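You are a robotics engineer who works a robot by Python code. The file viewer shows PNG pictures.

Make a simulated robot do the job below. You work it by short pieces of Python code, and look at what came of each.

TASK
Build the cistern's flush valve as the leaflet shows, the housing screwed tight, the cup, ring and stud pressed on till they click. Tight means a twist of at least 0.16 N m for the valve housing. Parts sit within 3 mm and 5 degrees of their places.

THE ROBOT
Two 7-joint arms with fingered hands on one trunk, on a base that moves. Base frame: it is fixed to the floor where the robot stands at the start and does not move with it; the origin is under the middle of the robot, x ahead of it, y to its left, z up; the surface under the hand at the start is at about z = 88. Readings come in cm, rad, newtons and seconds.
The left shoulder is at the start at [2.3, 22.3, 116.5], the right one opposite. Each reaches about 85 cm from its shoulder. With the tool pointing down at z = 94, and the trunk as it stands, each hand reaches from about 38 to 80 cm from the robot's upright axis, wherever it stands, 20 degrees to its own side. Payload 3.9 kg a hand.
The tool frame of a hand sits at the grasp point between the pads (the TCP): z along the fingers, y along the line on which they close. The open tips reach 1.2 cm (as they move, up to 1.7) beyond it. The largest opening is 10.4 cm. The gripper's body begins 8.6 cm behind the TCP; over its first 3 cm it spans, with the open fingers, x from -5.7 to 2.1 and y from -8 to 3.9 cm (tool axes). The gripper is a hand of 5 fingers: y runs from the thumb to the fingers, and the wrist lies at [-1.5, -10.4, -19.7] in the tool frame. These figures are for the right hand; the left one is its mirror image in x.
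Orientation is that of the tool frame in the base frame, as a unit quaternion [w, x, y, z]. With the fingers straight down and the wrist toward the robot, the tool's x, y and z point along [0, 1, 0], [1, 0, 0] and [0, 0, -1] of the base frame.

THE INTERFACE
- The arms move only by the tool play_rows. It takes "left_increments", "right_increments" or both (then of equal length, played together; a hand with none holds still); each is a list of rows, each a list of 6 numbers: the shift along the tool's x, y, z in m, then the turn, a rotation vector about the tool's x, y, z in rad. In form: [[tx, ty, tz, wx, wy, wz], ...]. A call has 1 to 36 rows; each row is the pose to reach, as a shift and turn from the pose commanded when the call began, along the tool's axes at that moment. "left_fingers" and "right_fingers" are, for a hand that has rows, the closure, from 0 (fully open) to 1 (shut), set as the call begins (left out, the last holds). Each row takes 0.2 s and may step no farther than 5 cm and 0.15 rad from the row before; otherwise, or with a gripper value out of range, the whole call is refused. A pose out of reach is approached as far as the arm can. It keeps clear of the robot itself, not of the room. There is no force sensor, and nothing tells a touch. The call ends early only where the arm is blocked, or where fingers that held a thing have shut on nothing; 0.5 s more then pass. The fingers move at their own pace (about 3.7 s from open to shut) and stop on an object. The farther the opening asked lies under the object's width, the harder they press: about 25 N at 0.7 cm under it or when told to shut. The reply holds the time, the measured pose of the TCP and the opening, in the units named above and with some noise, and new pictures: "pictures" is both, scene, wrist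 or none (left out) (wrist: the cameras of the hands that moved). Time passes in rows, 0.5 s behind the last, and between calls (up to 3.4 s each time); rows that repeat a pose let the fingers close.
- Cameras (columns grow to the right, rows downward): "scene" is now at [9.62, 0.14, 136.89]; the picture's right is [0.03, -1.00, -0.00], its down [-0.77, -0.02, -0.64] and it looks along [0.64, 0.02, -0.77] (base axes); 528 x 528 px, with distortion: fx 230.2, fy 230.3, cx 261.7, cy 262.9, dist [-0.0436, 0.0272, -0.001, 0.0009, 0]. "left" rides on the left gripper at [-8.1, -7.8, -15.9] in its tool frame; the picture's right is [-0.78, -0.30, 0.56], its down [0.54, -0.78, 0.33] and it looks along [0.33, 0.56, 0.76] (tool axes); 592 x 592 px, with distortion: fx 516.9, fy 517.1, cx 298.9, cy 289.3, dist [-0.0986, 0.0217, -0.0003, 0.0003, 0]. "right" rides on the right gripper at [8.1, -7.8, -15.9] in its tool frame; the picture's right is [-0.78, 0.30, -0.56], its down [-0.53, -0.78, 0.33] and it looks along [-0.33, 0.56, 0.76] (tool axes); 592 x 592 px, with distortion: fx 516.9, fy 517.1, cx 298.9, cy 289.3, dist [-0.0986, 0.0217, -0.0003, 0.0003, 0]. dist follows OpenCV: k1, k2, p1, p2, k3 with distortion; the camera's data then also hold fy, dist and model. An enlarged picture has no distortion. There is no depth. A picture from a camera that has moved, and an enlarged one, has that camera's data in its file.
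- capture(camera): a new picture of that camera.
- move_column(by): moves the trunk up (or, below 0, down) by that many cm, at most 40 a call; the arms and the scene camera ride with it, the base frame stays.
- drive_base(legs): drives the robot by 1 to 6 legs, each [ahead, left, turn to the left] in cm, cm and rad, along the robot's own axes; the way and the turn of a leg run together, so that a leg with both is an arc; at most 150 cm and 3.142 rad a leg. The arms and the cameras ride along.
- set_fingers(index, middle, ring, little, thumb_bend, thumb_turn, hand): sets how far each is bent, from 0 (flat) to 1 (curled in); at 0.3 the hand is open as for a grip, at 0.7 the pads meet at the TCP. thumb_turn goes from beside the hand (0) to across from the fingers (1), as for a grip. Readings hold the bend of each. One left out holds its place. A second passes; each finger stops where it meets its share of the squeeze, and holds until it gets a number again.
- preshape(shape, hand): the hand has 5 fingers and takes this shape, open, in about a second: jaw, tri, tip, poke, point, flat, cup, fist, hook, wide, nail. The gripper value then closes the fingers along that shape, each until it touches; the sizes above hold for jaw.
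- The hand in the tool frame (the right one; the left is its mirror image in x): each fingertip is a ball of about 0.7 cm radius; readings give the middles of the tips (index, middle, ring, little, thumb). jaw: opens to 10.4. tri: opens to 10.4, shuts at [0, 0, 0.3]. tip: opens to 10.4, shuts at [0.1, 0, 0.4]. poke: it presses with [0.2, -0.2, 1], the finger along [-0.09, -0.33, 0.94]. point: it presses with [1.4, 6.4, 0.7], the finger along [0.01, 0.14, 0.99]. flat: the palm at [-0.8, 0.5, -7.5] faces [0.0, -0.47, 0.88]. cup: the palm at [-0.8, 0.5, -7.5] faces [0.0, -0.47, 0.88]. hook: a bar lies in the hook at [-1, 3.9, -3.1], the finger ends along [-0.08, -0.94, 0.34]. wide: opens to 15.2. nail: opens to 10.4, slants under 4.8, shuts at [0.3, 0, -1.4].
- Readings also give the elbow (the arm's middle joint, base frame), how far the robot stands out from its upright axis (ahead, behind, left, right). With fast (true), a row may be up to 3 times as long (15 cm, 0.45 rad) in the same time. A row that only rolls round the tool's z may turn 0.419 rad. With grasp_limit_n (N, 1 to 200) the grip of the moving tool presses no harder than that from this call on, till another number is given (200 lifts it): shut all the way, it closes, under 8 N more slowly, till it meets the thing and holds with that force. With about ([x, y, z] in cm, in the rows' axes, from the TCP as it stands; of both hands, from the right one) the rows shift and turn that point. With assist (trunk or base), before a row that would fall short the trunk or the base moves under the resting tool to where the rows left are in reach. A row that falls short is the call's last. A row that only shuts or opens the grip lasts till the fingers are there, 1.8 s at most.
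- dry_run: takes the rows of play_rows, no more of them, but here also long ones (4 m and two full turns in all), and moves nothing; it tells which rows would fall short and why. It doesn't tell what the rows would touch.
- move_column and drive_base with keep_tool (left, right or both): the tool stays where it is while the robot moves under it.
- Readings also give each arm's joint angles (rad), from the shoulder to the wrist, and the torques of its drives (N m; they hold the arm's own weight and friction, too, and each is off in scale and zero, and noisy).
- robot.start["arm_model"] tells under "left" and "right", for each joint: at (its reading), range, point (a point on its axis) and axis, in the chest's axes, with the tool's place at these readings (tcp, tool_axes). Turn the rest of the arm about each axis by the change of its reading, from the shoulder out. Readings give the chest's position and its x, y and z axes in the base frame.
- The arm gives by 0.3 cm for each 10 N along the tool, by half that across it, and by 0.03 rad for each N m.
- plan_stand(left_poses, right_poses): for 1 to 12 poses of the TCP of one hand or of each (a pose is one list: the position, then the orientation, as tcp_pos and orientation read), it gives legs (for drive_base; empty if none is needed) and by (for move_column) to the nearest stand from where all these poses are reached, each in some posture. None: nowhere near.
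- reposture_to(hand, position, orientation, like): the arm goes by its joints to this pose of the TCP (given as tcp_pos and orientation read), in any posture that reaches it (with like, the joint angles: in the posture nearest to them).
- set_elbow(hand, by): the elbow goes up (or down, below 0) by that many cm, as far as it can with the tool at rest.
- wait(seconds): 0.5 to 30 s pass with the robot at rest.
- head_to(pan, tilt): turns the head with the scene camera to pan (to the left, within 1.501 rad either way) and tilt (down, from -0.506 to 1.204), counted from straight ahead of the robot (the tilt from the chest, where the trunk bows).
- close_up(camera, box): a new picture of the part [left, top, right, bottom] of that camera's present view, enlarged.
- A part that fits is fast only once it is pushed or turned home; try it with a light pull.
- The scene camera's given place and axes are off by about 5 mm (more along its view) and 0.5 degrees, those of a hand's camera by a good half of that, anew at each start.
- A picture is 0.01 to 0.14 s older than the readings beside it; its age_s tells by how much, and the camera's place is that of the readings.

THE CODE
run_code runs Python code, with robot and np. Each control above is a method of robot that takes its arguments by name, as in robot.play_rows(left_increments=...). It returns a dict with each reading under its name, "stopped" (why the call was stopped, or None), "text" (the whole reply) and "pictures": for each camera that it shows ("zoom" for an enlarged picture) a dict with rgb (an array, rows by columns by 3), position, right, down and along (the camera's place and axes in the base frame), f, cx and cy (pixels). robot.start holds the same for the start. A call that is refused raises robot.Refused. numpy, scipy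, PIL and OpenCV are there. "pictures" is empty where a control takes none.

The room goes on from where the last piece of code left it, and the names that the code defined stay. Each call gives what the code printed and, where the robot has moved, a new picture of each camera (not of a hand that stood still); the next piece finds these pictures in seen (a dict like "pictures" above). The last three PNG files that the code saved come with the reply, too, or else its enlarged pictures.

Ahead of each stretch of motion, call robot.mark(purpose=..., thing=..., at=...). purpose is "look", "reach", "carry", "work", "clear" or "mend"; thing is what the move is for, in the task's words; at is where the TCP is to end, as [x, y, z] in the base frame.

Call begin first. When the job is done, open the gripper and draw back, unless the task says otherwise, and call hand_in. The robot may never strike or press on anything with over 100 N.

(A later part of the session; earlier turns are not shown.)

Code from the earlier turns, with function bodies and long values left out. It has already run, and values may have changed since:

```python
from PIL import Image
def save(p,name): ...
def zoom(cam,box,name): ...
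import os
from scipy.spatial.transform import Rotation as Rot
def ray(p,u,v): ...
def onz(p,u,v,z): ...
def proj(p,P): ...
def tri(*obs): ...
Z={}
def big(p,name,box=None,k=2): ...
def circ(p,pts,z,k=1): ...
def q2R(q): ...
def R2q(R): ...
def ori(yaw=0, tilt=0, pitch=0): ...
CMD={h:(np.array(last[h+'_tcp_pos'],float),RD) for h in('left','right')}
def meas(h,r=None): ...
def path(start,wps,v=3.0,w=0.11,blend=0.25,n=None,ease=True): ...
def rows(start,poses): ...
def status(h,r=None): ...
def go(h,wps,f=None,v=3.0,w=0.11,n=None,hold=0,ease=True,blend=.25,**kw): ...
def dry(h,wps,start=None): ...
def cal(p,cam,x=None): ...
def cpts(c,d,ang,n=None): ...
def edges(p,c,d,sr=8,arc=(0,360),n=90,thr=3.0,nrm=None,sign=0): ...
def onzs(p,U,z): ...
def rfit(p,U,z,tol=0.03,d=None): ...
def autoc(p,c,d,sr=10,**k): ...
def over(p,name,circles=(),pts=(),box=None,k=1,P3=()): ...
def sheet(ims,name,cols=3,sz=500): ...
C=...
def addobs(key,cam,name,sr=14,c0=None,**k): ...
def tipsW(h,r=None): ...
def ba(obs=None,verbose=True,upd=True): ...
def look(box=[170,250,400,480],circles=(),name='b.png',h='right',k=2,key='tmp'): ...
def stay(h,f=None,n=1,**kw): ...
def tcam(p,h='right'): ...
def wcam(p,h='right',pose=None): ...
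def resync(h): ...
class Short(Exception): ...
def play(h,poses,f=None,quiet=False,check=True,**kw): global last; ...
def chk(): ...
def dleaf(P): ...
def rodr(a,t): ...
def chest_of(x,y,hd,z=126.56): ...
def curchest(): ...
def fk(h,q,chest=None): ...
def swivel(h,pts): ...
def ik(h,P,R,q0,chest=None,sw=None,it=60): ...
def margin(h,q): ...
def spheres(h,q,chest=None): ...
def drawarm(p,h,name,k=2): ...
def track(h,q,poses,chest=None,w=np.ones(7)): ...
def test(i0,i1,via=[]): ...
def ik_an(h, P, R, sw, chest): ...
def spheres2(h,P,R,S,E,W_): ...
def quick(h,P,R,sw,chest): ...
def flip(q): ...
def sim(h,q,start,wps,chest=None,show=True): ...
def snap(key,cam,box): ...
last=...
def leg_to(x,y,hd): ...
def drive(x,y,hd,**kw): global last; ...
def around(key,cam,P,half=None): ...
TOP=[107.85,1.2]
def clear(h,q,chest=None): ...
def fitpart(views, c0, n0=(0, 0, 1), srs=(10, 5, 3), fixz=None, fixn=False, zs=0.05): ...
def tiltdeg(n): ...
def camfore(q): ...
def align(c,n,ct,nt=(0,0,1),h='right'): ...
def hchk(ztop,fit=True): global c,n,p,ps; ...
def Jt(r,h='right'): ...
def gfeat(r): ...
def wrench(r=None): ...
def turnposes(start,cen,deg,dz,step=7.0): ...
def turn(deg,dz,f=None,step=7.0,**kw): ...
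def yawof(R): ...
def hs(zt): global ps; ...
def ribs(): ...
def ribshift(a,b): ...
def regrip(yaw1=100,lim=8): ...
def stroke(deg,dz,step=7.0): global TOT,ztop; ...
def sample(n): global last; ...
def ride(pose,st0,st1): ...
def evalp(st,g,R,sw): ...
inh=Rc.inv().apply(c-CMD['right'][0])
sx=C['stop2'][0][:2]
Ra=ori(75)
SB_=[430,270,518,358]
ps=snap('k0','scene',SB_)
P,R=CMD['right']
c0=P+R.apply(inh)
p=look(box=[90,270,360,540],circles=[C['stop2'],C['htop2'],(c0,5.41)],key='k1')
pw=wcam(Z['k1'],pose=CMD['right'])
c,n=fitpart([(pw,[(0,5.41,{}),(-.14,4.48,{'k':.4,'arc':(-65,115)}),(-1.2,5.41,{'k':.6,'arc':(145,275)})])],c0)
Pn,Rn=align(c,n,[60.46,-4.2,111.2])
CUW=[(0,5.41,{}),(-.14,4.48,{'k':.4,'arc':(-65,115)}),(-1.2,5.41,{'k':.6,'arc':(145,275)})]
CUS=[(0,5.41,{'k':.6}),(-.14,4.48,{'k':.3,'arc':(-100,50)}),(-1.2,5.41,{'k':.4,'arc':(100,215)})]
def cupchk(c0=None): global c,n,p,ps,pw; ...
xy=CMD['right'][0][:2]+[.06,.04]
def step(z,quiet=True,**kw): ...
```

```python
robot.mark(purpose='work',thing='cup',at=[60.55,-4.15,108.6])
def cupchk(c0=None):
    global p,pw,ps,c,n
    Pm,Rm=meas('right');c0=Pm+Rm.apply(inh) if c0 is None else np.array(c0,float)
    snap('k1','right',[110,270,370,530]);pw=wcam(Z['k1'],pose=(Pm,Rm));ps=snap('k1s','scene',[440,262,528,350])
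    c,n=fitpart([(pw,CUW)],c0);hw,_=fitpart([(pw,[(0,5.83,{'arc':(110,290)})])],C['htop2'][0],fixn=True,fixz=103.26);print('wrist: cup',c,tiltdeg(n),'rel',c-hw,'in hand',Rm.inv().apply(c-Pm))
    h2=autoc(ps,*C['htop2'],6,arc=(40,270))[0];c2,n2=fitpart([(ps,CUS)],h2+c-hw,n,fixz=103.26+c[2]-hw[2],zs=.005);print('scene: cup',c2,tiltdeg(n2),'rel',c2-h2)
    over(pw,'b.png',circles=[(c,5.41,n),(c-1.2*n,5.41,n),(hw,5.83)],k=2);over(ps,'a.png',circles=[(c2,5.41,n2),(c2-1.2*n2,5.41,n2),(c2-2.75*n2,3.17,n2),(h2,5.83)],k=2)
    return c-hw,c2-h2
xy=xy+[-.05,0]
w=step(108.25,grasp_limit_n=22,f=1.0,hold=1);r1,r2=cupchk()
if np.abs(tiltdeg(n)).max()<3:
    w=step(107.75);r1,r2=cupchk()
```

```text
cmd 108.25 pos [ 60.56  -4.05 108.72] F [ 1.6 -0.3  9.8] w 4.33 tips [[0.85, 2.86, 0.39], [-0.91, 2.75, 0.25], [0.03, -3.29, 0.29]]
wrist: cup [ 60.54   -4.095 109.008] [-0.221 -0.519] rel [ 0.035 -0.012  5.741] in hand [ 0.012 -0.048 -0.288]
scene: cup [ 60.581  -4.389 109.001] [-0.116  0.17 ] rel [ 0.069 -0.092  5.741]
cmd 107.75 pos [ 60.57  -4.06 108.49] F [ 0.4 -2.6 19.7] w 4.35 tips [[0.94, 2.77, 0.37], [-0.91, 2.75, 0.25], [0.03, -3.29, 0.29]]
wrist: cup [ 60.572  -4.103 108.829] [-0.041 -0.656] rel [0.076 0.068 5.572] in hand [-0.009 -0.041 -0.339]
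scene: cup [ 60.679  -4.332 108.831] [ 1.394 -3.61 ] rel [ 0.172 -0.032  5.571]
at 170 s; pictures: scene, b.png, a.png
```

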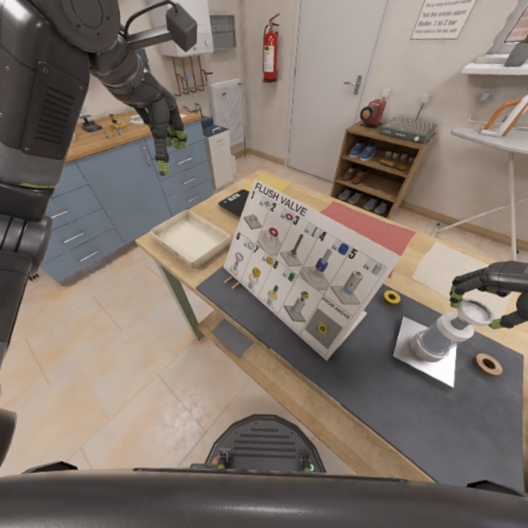

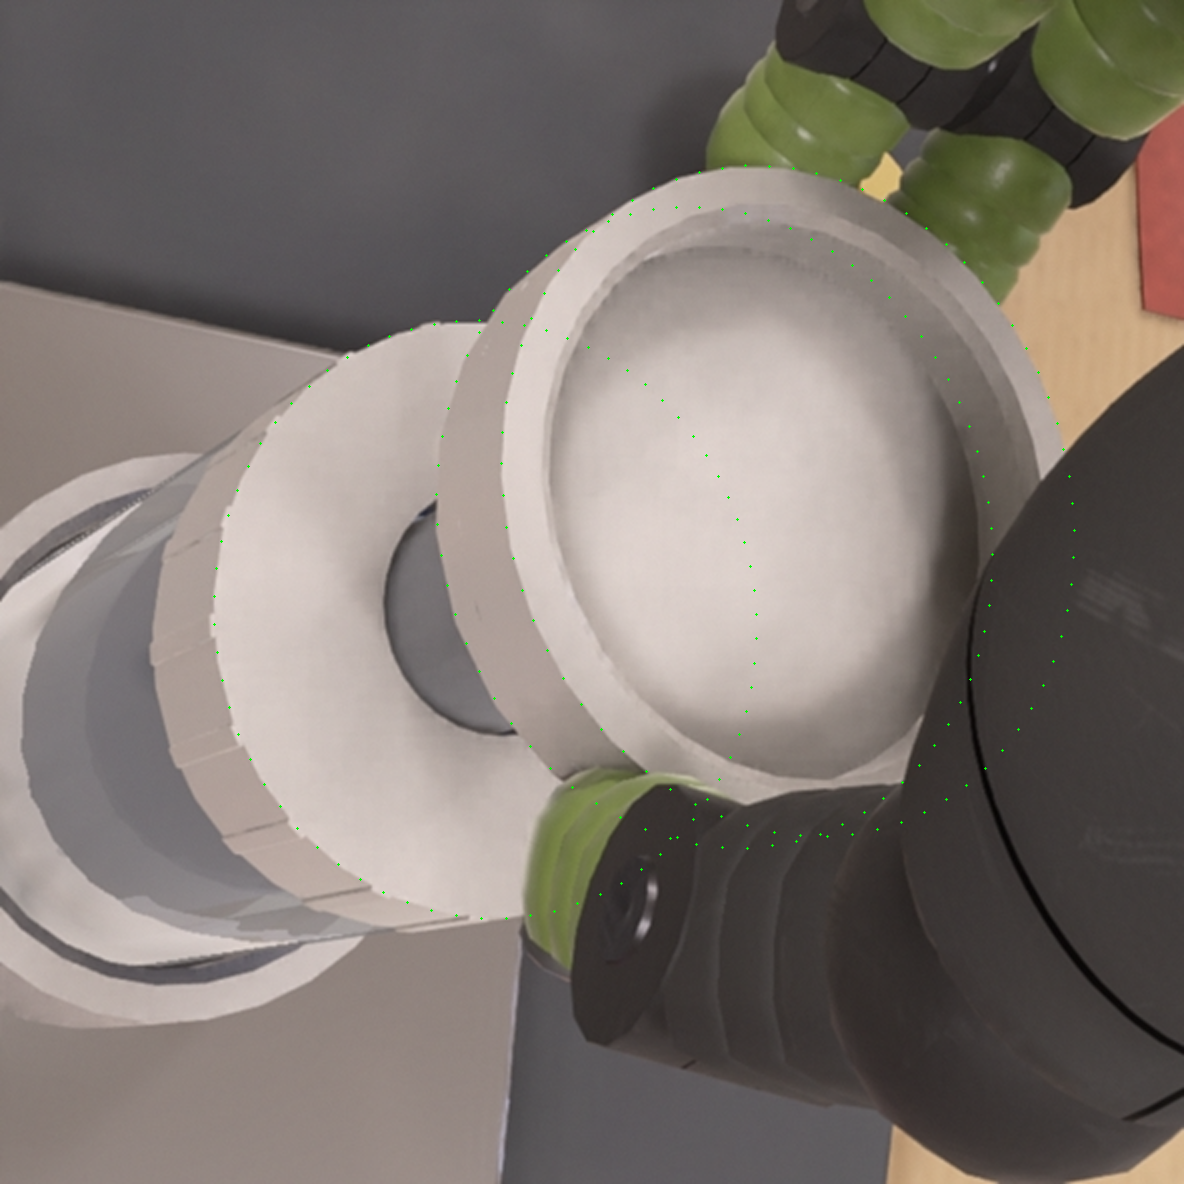

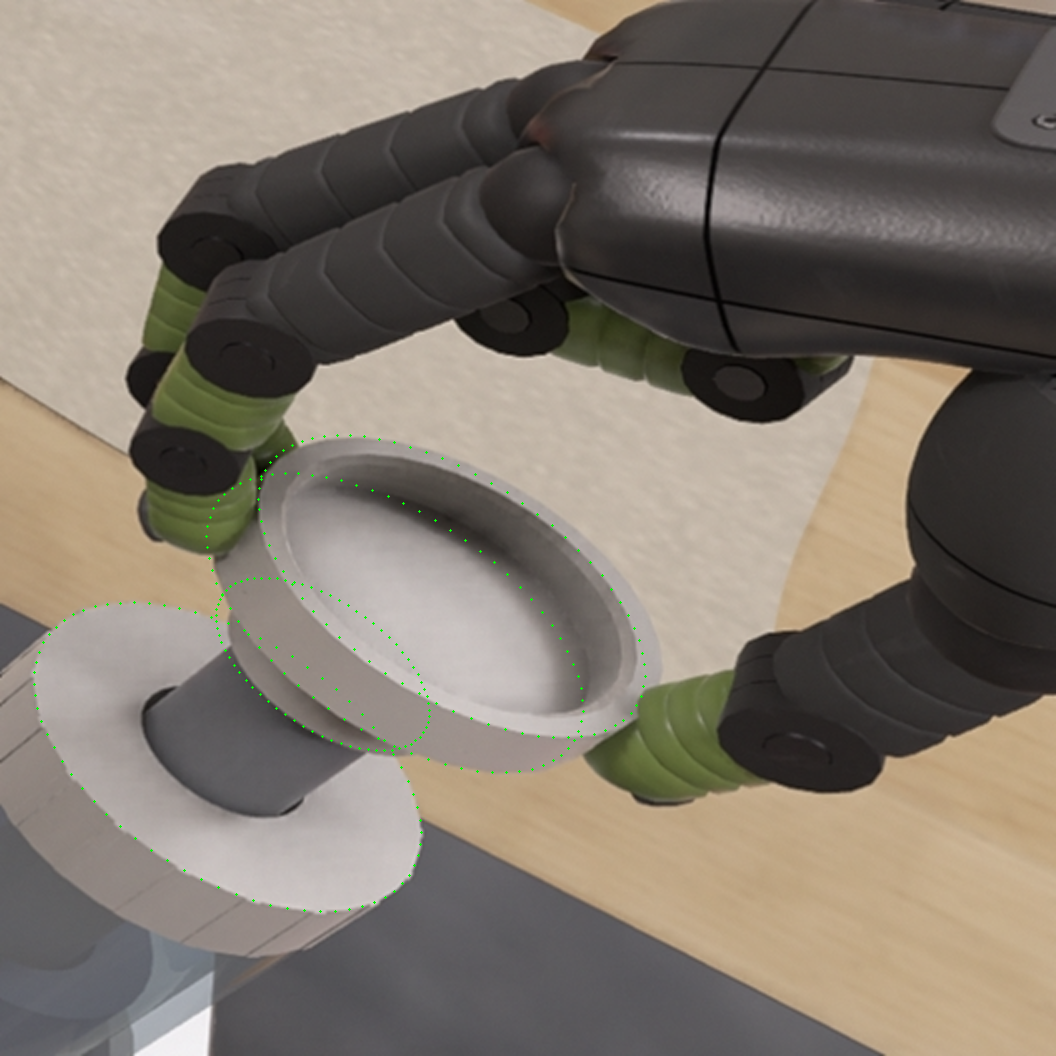

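```python
FB=[400,280,488,368]
def avg(cam,box,n=1):
    ps_=[robot.close_up(camera=cam,box=box)['pictures']['zoom'] for _ in range(n)];q=dict(ps_[0]);q['rgb']=np.mean([a['rgb'] for a in ps_],0).astype('uint8');return cal(q,cam)
w=step(108.85);A0=avg('scene',FB);r1,r2=cupchk()
w=step(109.4);A1=avg('scene',FB);r1,r2=cupchk()
def enh(im):return np.clip((im.astype(float)-60)*2.6,0,255).astype('uint8')
cf=np.array([60.52,-4.25,97.03])
def flo(A,dz=0):
    q=dict(A);q['rgb']=enh(A['rgb']);return over(q,None,k=3,box=(40,200,360,500))
Image.fromarray(np.hstack([flo(A0),flo(A1)])).save('c.png')
```

```text
cmd 108.85 pos [ 60.43  -4.18 108.74] F [ 0.9  2.1 -0.9] w 4.29 tips [[0.94, 2.77, 0.37], [-0.91, 2.75, 0.25], [0.03, -3.29, 0.29]]
wrist: cup [ 60.388  -4.248 108.975] [-0.349 -0.407] rel [-0.003 -0.055  5.71 ] in hand [ 0.028 -0.077 -0.234]
scene: cup [ 60.567  -4.469 108.97 ] [-0.26   0.161] rel [ 0.066 -0.17   5.71 ]
cmd 109.4 pos [ 60.41  -4.18 109.45] F [-0.1  0.4 -1.5] w 4.29 tips [[0.94, 2.77, 0.37], [-0.91, 2.75, 0.25], [0.03, -3.29, 0.29]]
wrist: cup [ 60.356  -4.26  109.713] [ 0.203 -0.363] rel [ 0.007 -0.131  6.439] in hand [ 0.036 -0.092 -0.262]
scene: cup [ 60.477  -4.44  109.699] [ 0.171 -0.195] rel [-0.035 -0.136  6.439]
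at 172 s; pictures: scene, right, b.png, a.png, c.png
```

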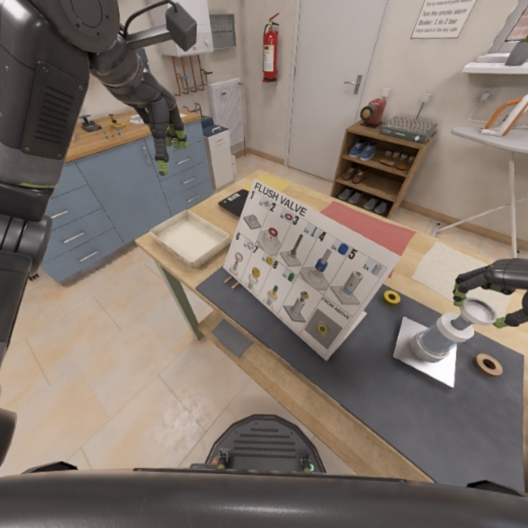

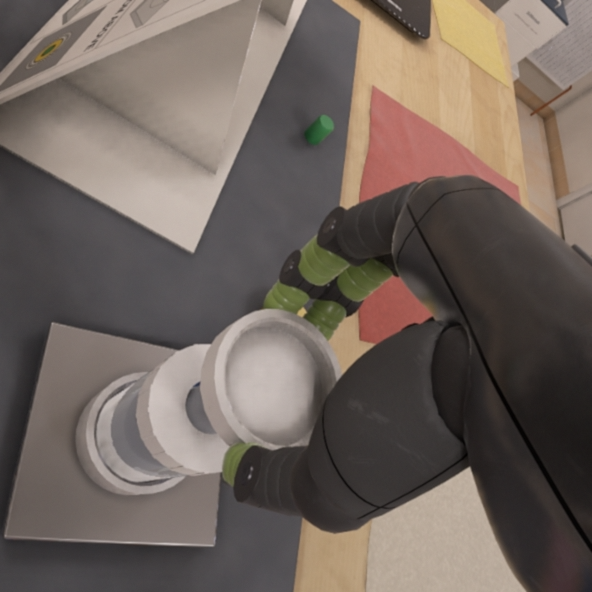

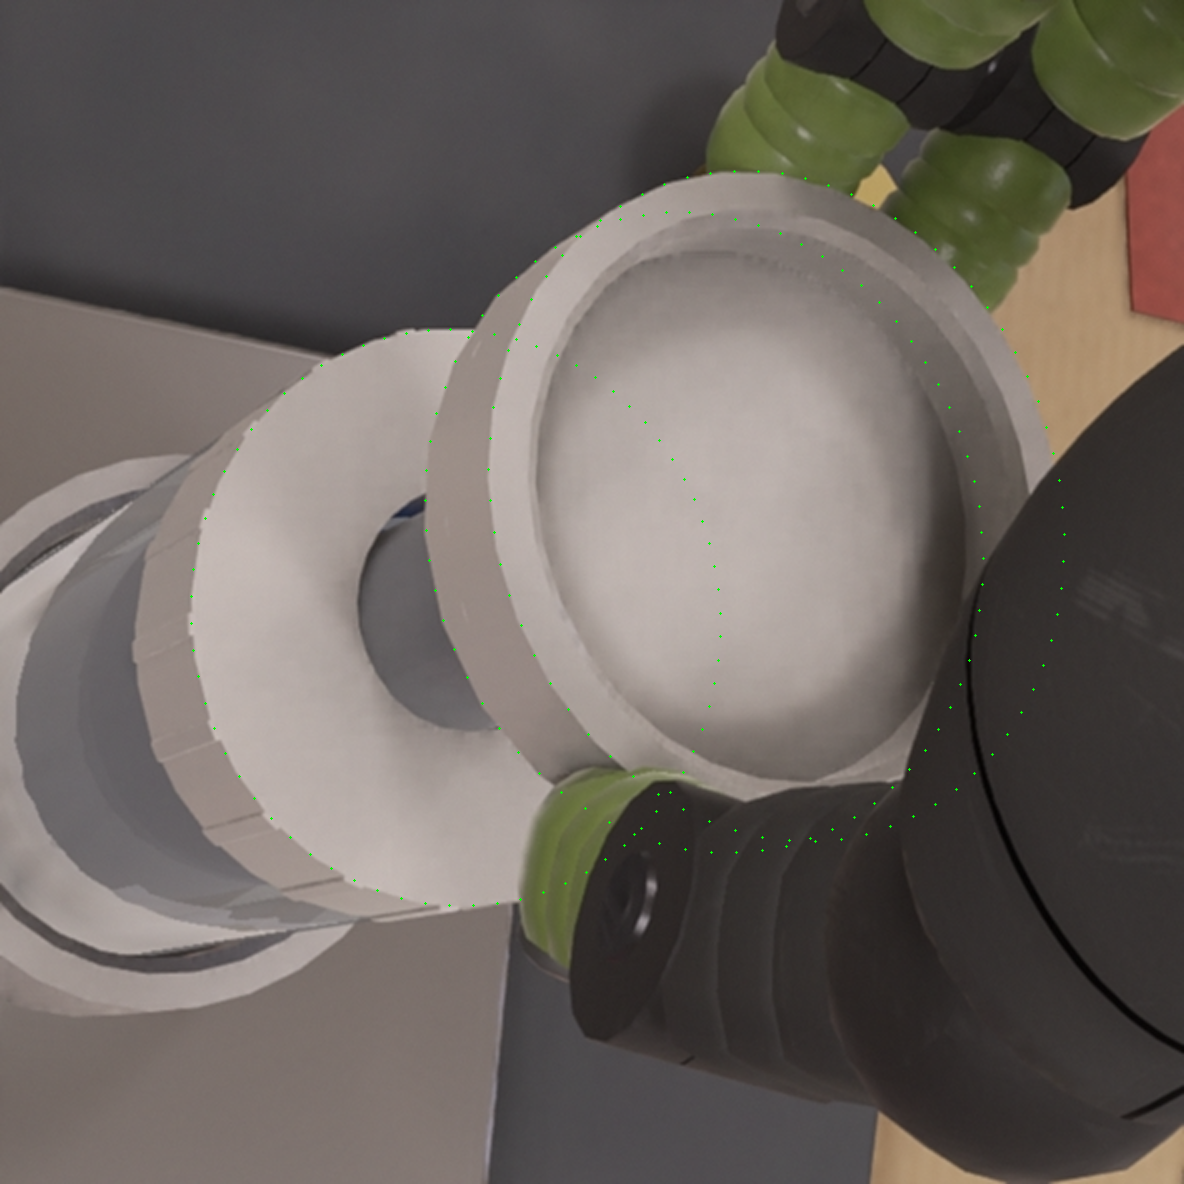

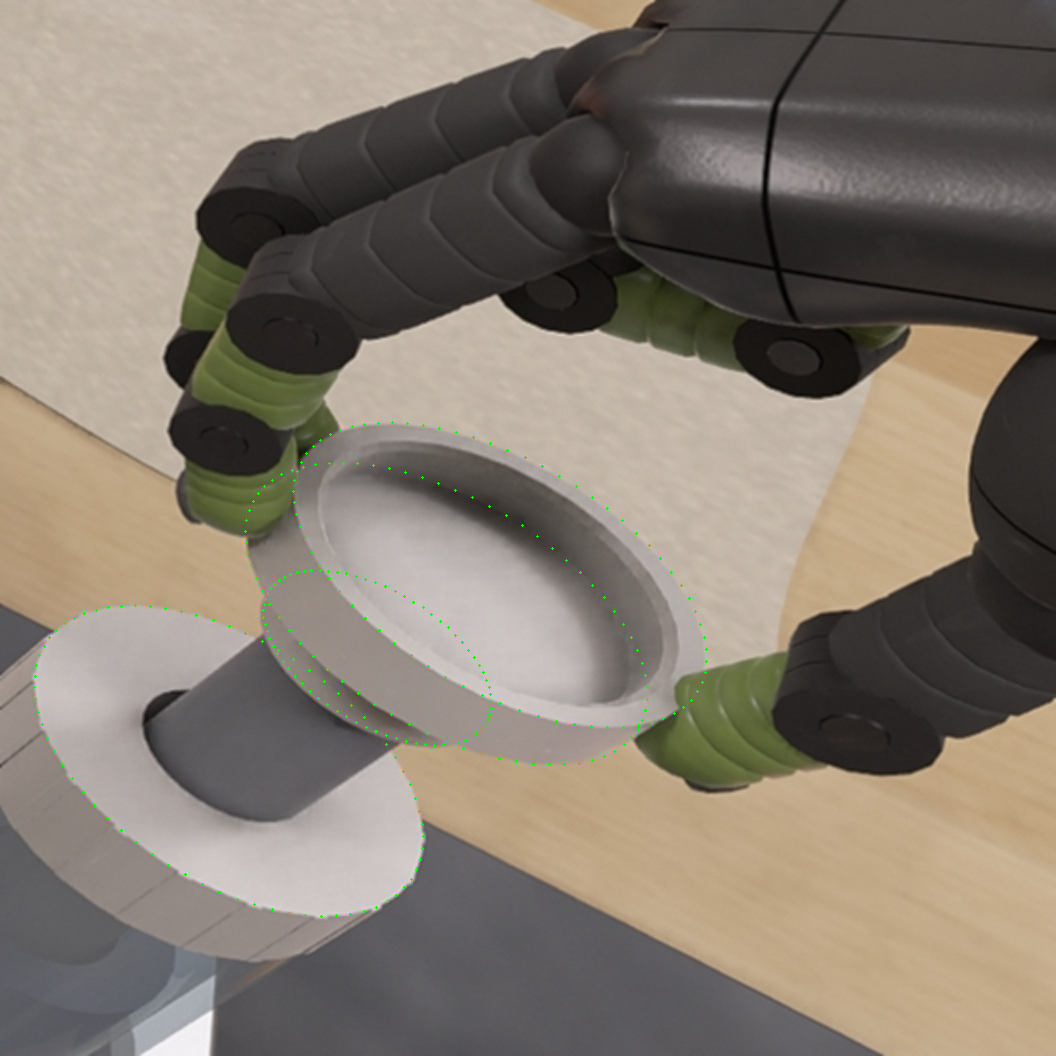

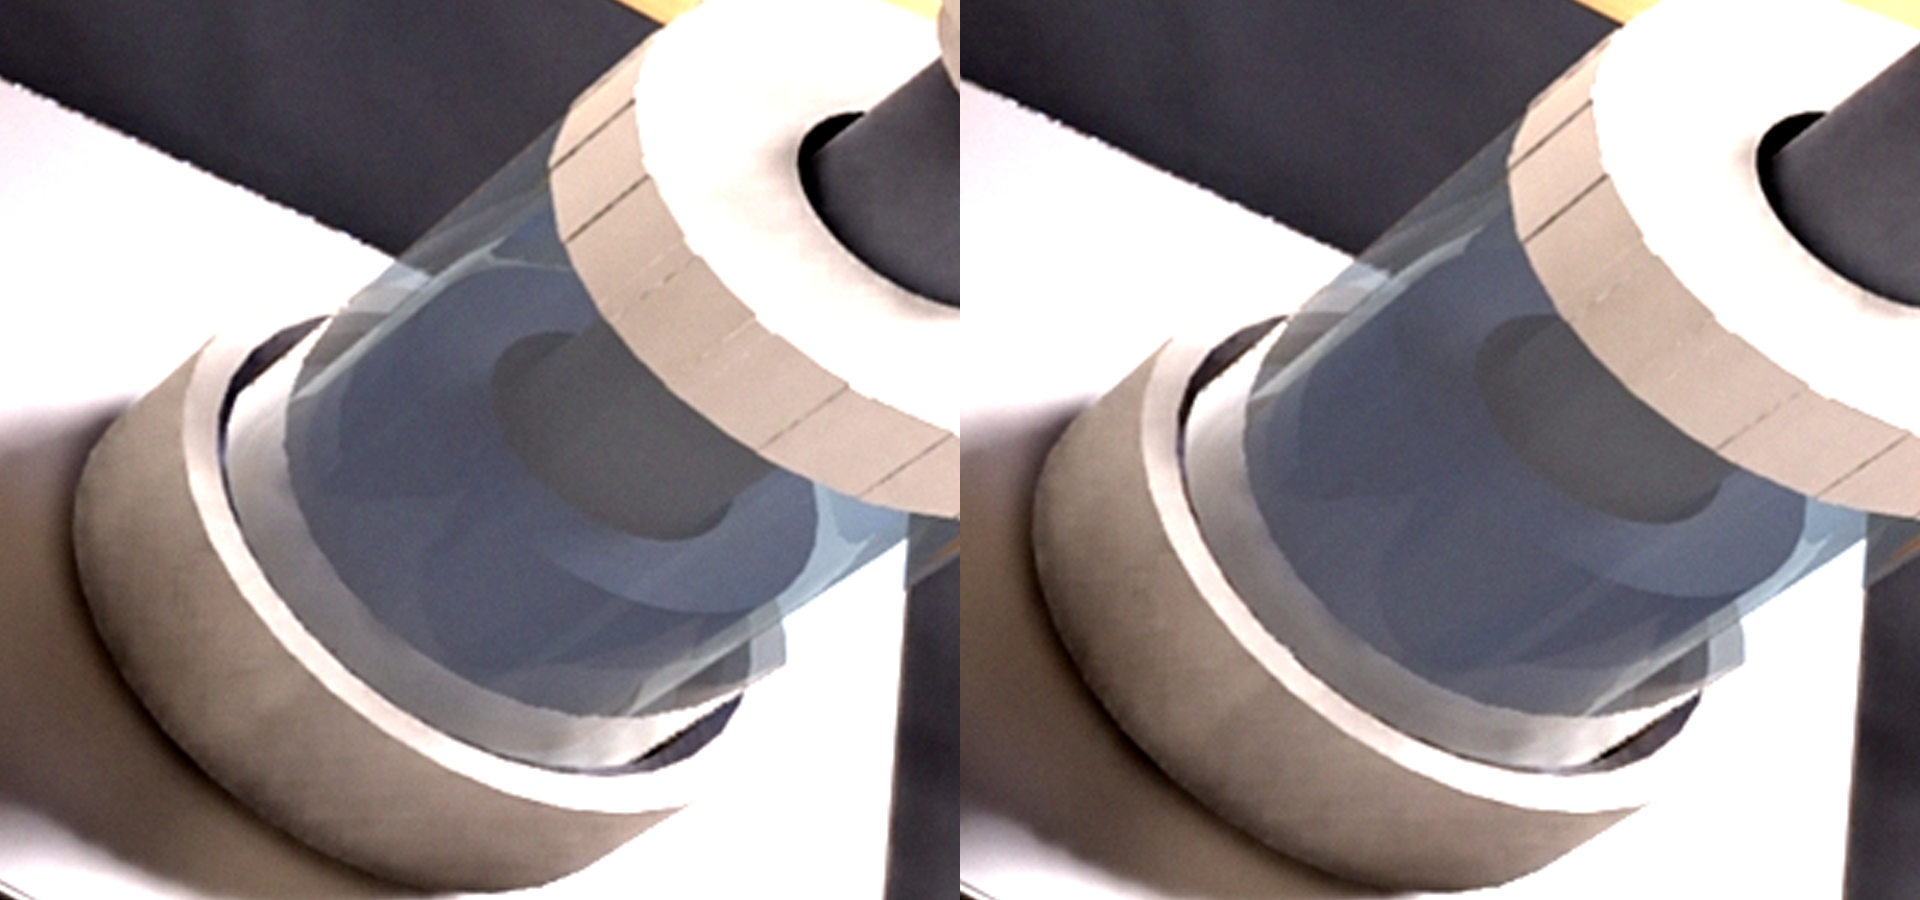

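```python
xy=xy+[0,.06]
w=step(108.35);r1,r2=cupchk()
robot.mark(purpose='clear',thing='cup',at=[60.5,-4.1,113])
P,R=CMD['right'];play('right',[(np.r_[xy,108.7],R),(np.r_[xy,108.8],R)],0.3)
TOP[:]=[109.05,2.9];gy=np.r_[C['yel'][0][:2],90.95]
for yw in (100,110,120):
    print(yw);q=sim('right',last['right_joint angles'],CMD['right'],[(np.r_[xy,113],R),(gy+[1,0,19],ori(yw)),(gy+[0,0,3],ori(yw)),(gy,ori(yw))]);print(camfore(q))
ps=snap('k1s','scene',[440,262,528,350]);C['cup2']=(np.array([60.5,-4.3,109.02]),5.41);print(autoc(ps,*C['cup2'],6)[:2],autoc(ps,*C['htop2'],6,arc=(40,270))[:2])
A2=avg('scene',FB);Image.fromarray(np.hstack([flo(A0),flo(A2)])).save('c.png');os.remove('a.png');os.remove('b.png')
```

```text
cmd 108.35 pos [ 60.56  -4.08 108.73] F [ 0.3 -0.7  9.3] w 4.32 tips [[0.94, 2.77, 0.37], [-0.91, 2.75, 0.25], [0.03, -3.29, 0.29]]
wrist: cup [ 60.533  -4.135 109.027] [-0.195 -0.712] rel [-0.036 -0.009  5.757] in hand [ 0.017 -0.059 -0.297]
scene: cup [ 60.495  -4.361 109.017] [-0.068  0.192] rel [-0.011 -0.066  5.757]
right t 173.9 stop None pos [ 60.51  -4.18 108.8 ] err [-0.01  -0.131  0.   ] rot err(deg,base) [-0.081  0.023  0.296] w 5.42
   q [1.751, 1.838, -1.653, 2.122, 1.869, -1.094, -0.468] tau [2.81, -3.33, 7.33, 1.14, 0.03, 0.75, 0.08] elbow [39.06, -36.79, 125.48] chest [10.22, 9.21, 126.92]
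   tips [[0.87, 3.26, 0.49], [-0.88, 3.28, 0.47], [-2.48, -0.54, -6.43], [-3.75, -0.61, -6.99], [-0.07, -3.64, 0.31]] bend [0.5, 0.5, 1.0, 1.0, 0.48, 1.0]
100
   [ 60.52   -4.049 113.   ] q [ 1.8   1.81 -1.56  2.1   1.91 -1.21 -0.41] sw -10 err 0.0 minclear (9.7, 'fing') margin (0.4, 4)
   [ 72.103   7.08  109.95 ] q [ 1.69  1.23 -1.65  1.47  2.13 -1.22 -0.98] sw 0 err 0.0 minclear (7.9, 'fing') margin (0.46, 4)
   [71.103  7.08  93.95 ] q [ 1.38  1.19 -1.74  1.43  2.19 -0.89 -1.21] sw 13 err 0.0 minclear (-0.3, 'cam-stem') margin (0.67, 5)
   [71.103  7.08  90.95 ] q [ 1.32  1.16 -1.74  1.38  2.22 -0.84 -1.28] sw 15 err 0.0 minclear (-1.3, 'cam-stem') margin (0.64, 5)
3.031446956747717
110
   [ 60.52   -4.049 113.   ] q [ 1.8   1.81 -1.56  2.1   1.91 -1.21 -0.41] sw -10 err 0.0 minclear (9.7, 'fing') margin (0.4, 4)
   [ 72.103   7.08  109.95 ] q [ 1.69  1.17 -1.65  1.37  2.2  -1.33 -1.17] sw 0 err 0.0 minclear (7.6, 'fing') margin (0.46, 4)
   [71.103  7.08  93.95 ] q [ 1.38  1.13 -1.72  1.34  2.25 -1.02 -1.4 ] sw 12 err 0.0 minclear (0.8, 'cam-stem') margin (0.62, 5)
   [71.103  7.08  90.95 ] q [ 1.32  1.1  -1.73  1.29  2.27 -0.98 -1.46] sw 14 err 0.0 minclear (0.3, 'cam-stem') margin (0.59, 5)
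2.121551734643966
120
   [ 60.52   -4.049 113.   ] q [ 1.8   1.81 -1.56  2.1   1.91 -1.21 -0.41] sw -10 err 0.0 minclear (9.7, 'fing') margin (0.4, 4)
   [ 72.103   7.08  109.95 ] q [ 1.68  1.11 -1.65  1.28  2.24 -1.45 -1.35] sw 1 err 0.0 minclear (7.4, 'fing') margin (0.46, 4)
   [71.103  7.08  93.95 ] q [ 1.38  1.08 -1.71  1.25  2.27 -1.16 -1.57] sw 12 err 0.0 minclear (2.6, 'cam-stem') margin (0.59, 5)
   [71.103  7.08  90.95 ] q [ 1.31  1.05 -1.72  1.2   2.29 -1.12 -1.62] sw 14 err 0.0 minclear (2.2, 'cam-stem') margin (0.57, 5)
1.0555828269844025
(array([ 60.493,  -4.359, 109.02 ]), np.float64(5.3847714715990955)) (array([ 60.511,  -4.3  , 103.26 ]), np.float64(5.837561393194037))
at 174 s; pictures: scene, right, c.png
```

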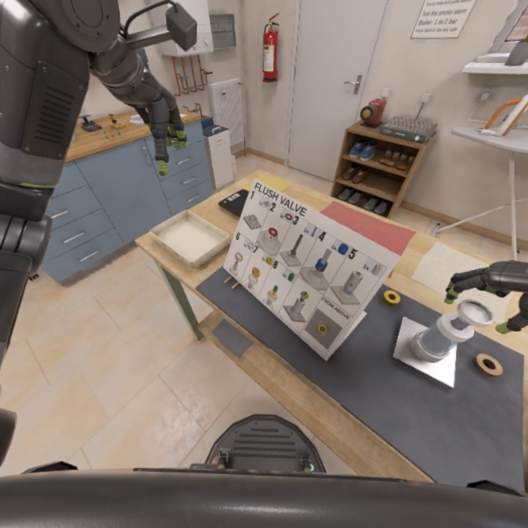

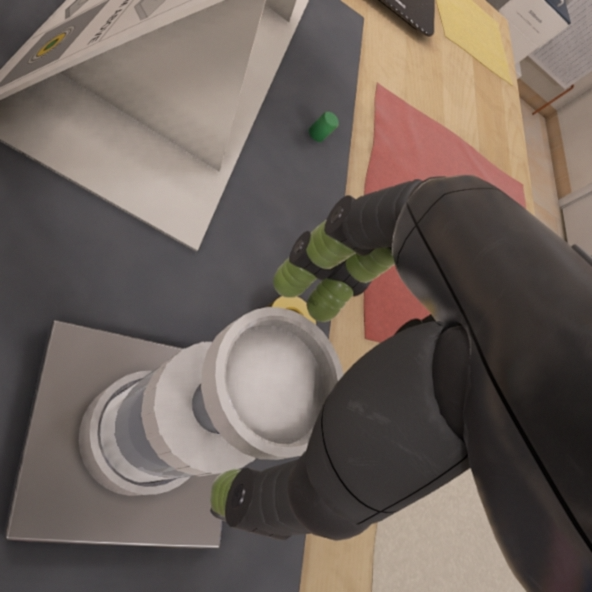

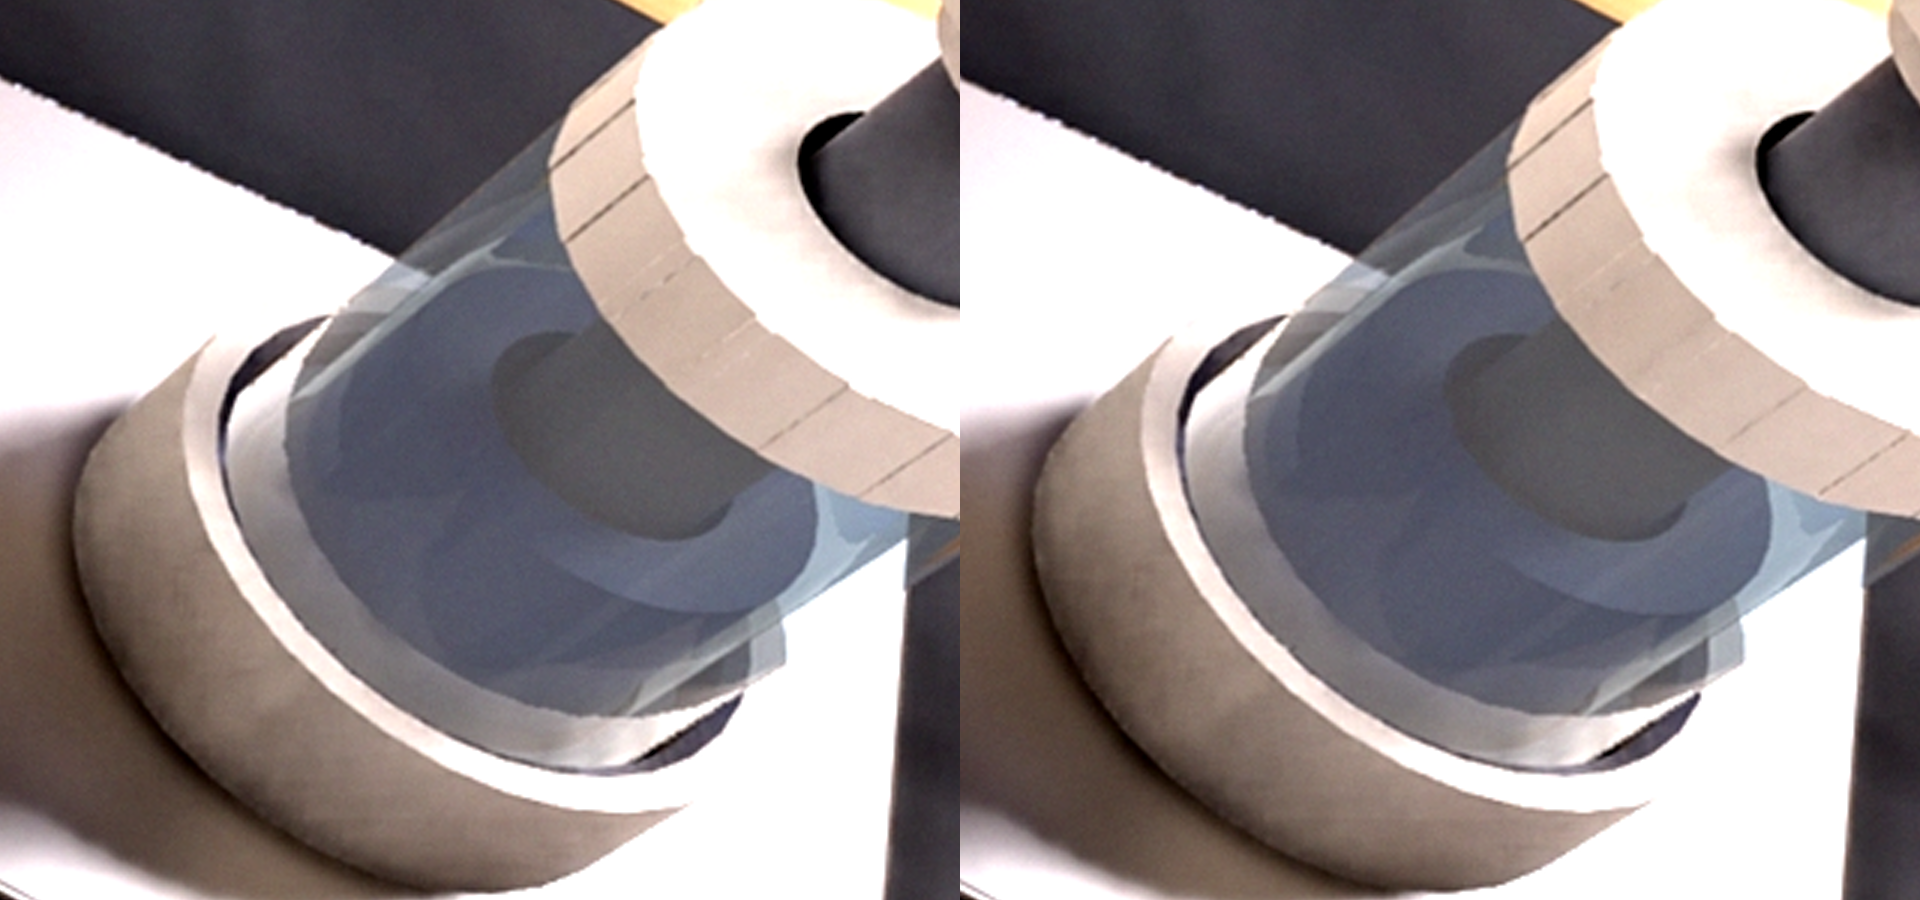

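```python
def clear2(q):
    sp=spheres('right',q);P=np.array([s_[0] for s_ in sp]);r=np.array([s_[1] for s_ in sp]);d=dleaf(P)-r;i=d.argmin()
    Q=P-np.r_[C['stop2'][0][:2],0];d2=np.hypot(np.maximum(np.linalg.norm(Q[:,:2],axis=1)-TOP[1],0),np.maximum(P[:,2]-TOP[0],0))-r;j=d2.argmin()
    return (round(float(d[i]),1),sp[i][2]) if d[i]<d2[j] else (round(float(d2[j]),1),sp[j][2]+'-stem')
qn=np.array(last['right_joint angles'])
for tl in (-15,0,10,20):
    o=[]
    for yw in (-60,-40,-20,0,20,80,100,110,120):
        R_=ori(yw,tl);a=(gy+[1,0,21],R_);q=track('right',qn,path(CMD['right'],[a],v=1.5,w=.06,ease=False))[-1][0];tr=track('right',q,path(a,[(gy,R_)],v=2,ease=False))
        o.append((yw,)+min(clear2(x) for x,_ in tr)+(round(float(camfore(tr[-1][0])),1),round(float(max(e for _,e in tr)),2)))
    print(tl,o)
```

```text
-15 [(-60, 3.4, 'fore', 4.7, 0.0), (-40, 1.9, 'fore', 4.7, 0.0), (-20, -0.1, 'palm', 4.7, 0.0), (0, -1.2, 'palm', 4.7, 0.0), (20, -2.1, 'cam', 4.7, 0.0), (80, -0.9, 'palm-stem', 4.7, 0.0), (100, -2.4, 'cam-stem', 4.3, 0.0), (110, -2.4, 'cam-stem', 3.9, 0.0), (120, -0.7, 'cam-stem', 3.2, 0.0)]
0 [(-60, 1.5, 'fore', 4.7, 0.0), (-40, -0.2, 'palm', 4.7, 0.0), (-20, -0.2, 'palm', 4.7, 0.0), (0, 0.7, 'fore-stem', 4.7, 0.0), (20, -0.6, 'fore-stem', 4.7, 0.0), (80, -0.7, 'cam-stem', 4.5, 0.0), (100, -1.3, 'cam-stem', 3.0, 0.0), (110, 0.3, 'cam-stem', 2.2, 0.0), (120, 2.2, 'cam-stem', 1.1, 0.0)]
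10 [(-60, -0.9, 'palm', 4.7, 0.0), (-40, -1.3, 'palm', 4.7, 0.0), (-20, 0.7, 'fore-stem', 4.7, 0.0), (0, -1.0, 'fore-stem', 4.7, 0.0), (20, -2.2, 'palm-stem', 4.7, 0.0), (80, 0.2, 'cam-stem', 4.0, 0.0), (100, 1.8, 'cam-stem', 1.8, 0.0), (110, 3.3, 'cam-stem', 0.4, 0.0), (120, 5.0, 'cam-stem', -0.7, 0.0)]
20 [(-60, -3.1, 'palm', 4.7, 0.0), (-40, 0.5, 'fore-stem', 4.7, 0.0), (-20, -1.1, 'fore-stem', 4.7, 0.0), (0, -3.4, 'palm-stem', 4.7, 0.0), (20, -3.1, 'palm-stem', 4.7, 0.0), (80, 2.5, 'cam-stem', 3.0, 0.0), (100, 4.9, 'fore-stem', 0.0, 0.0), (110, 4.3, 'fore-stem', -1.4, 0.0), (120, 3.7, 'fore-stem', -2.9, 0.0)]
at 174 s; pictures: none, as the robot has not moved
```

```python
Ry=ori(100,14);gy=np.r_[C['yel'][0][:2],90.53]-Ry.apply([0,-.08,.38]);print(gy)
P,R=CMD['right'];wps=[(np.r_[xy,112.5],R),(gy+[1,0,21],Ry),(gy+[0.5,0,9],Ry),(gy+[0,0,3],Ry)]
ps_=path(CMD['right'],wps,v=2.5,blend=.35);tr=track('right',qn,ps_+[(gy,Ry)]);print([clear2(x) for x,_ in tr],camfore(tr[-1][0]))
robot.mark(purpose='reach',thing='yellow ring',at=[float(x) for x in gy])
play('right',ps_+[ps_[-1]],0.33)
p=look(box=[120,270,380,530],circles=[C['yel']],key='y1');pw=wcam(Z['y1'],pose=CMD['right']);print(autoc(p,*C['yel'],20)[:2],autoc(pw,*C['yel'],20)[:2])
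```

```text
[71.179  7.175 90.899]
[(0.6, 'thumb-stem'), (0.9, 'thumb-stem'), (2.0, 'thumb-stem'), (2.3, 'thumb-stem'), (2.2, 'thumb-stem'), (2.4, 'thumb-stem'), (3.7, 'thumb-stem'), (5.8, 'thumb-stem'), (7.9, 'thumb-stem'), (9.3, 'thumb-stem'), (9.9, 'thumb-stem'), (9.9, 'thumb-stem'), (9.8, 'thumb-stem'), (9.7, 'thumb-stem'), (8.0, 'cam-stem'), (6.1, 'cam-stem'), (4.9, 'cam-stem'), (4.2, 'cam-stem'), (4.0, 'cam-stem'), (3.1, 'cam-stem')] 1.0553338020977479
right t 178.6 stop None pos [71.31  7.19 93.81] err [ 0.131  0.015 -0.089] rot err(deg,base) [-0.107 -0.173  0.301] w 6.98
   q [1.367, 1.065, -1.702, 1.182, 2.323, -1.168, -1.211] tau [13.47, 1.06, 7.37, 0.93, 0.48, 0.0, 0.05] elbow [56.29, -19.47, 122.3] chest [10.46, 9.33, 126.22]
   tips [[0.94, 4.26, 0.4], [-0.9, 4.14, 0.39], [-2.48, -0.72, -5.57], [-3.59, -0.81, -6.15], [0.0, -4.36, 0.3]] bend [0.43, 0.43, 0.95, 0.96, 0.43, 0.99]
(array([71.219,  7.078, 91.05 ]), np.float64(4.381304509558416)) (array([71.09 ,  7.145, 91.05 ]), np.float64(4.401071611972998))
at 179 s; pictures: scene, right, b.png
```

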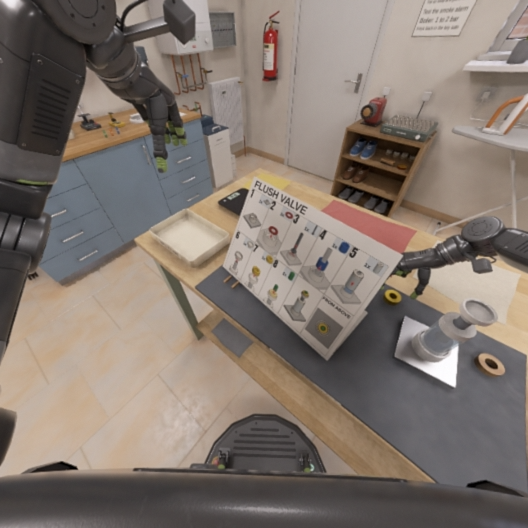

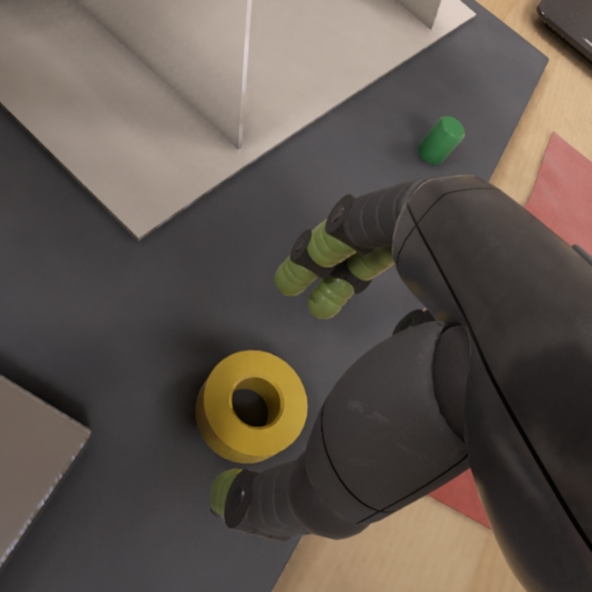

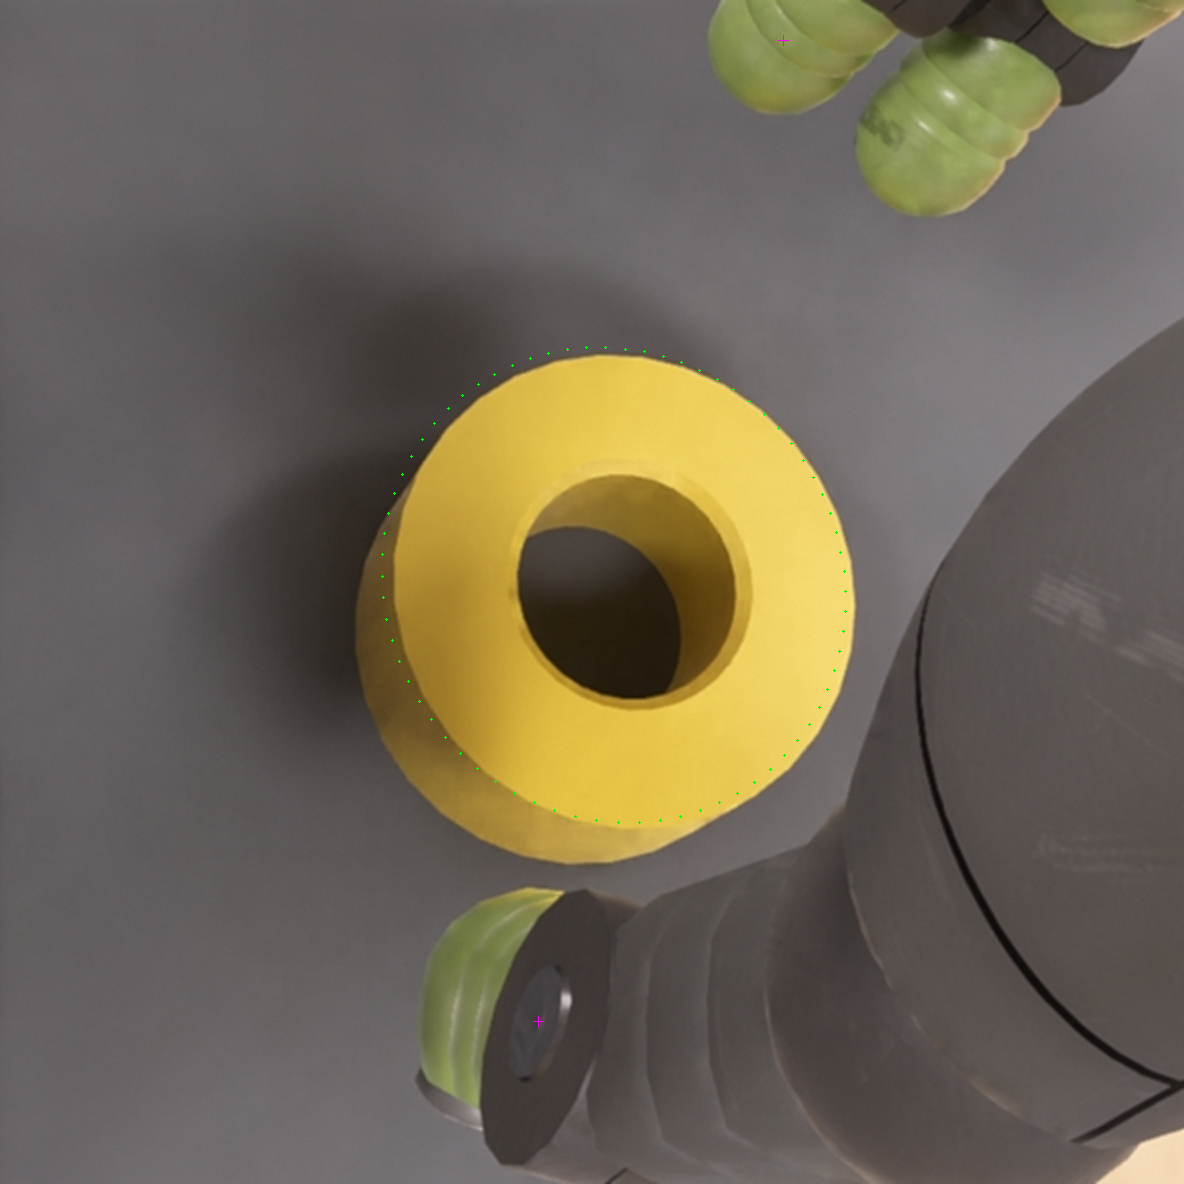

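```python
g3=gy+[-.01,.06,0.03]
go('right',[(g3,Ry)],v=1.2,f=0.46,grasp_limit_n=10)
stay('right',1.0,1)
p=look(box=[170,270,390,490],circles=[C['yel']],key='y2');pw=wcam(Z['y2'],pose=CMD['right']);c=autoc(pw,*C['yel'],20)[0]
print(autoc(pw,c,2.28,6)[:2],autoc(pw,c-[0,0,.13],2.05,6)[:2])
def YW(yaw):return [(0,4.39,{}),(-.13,2.07,{'k':.4,'arc':(yaw-140,yaw+40)}),(-1.8,4.39,{'k':.6,'arc':(yaw+85,yaw+205)}),(-1.8,2.07,{'k':.6,'arc':(yaw-80,yaw+10)})]
c,n=fitpart([(pw,YW(100))],c);print(c,tiltdeg(n));inh=Ry.inv().apply(c-CMD['right'][0]);print(inh)
over(pw,'b.png',circles=[(c,4.39,n),(c-1.8*n,4.39,n),(c-1.8*n,2.07,n),(c-.13*n,2.07,n)],k=2);
```

```text
right t 179.8 stop None pos [71.32  7.4  90.93] err [0.151 0.165 0.001] rot err(deg,base) [-0.083 -0.285  0.416] w 5.67
   q [1.297, 1.026, -1.688, 1.124, 2.335, -1.141, -1.265] tau [13.47, 1.86, 7.26, 1.2, 0.44, -0.05, 0.06] elbow [56.33, -18.48, 121.02] chest [10.47, 9.34, 126.22]
   tips [[0.78, 3.58, 0.4], [-0.91, 3.46, 0.41], [-2.48, -0.72, -5.57], [-3.59, -0.81, -6.15], [0.01, -3.58, 0.32]] bend [0.48, 0.48, 0.95, 0.96, 0.48, 1.0]
right t 181.6 stop None pos [71.33  7.38 90.95] err [0.161 0.145 0.021] rot err(deg,base) [ 0.006 -0.163  0.287] w 3.55
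   q [1.297, 1.028, -1.688, 1.124, 2.335, -1.14, -1.265] tau [13.75, 1.82, 6.85, 1.24, 0.39, -0.13, 0.06] elbow [56.33, -18.48, 121.02] chest [10.46, 9.34, 126.22]
   tips [[1.0, 2.5, 0.44], [-0.87, 2.54, 0.41], [-2.53, -0.64, -6.18], [-3.6, -0.66, -6.67], [-0.03, -2.64, 0.29]] bend [0.56, 0.57, 0.99, 1.0, 0.56, 1.0]
(array([71.041,  7.247, 91.05 ]), np.float64(2.255839538112053)) (array([70.99 ,  7.231, 90.92 ]), np.float64(2.1032509531115577))
[70.981  7.178 91.174] [-0.2    0.188]
[ 0.249 -0.023 -0.191]
at 182 s; pictures: scene, right, b.png
```

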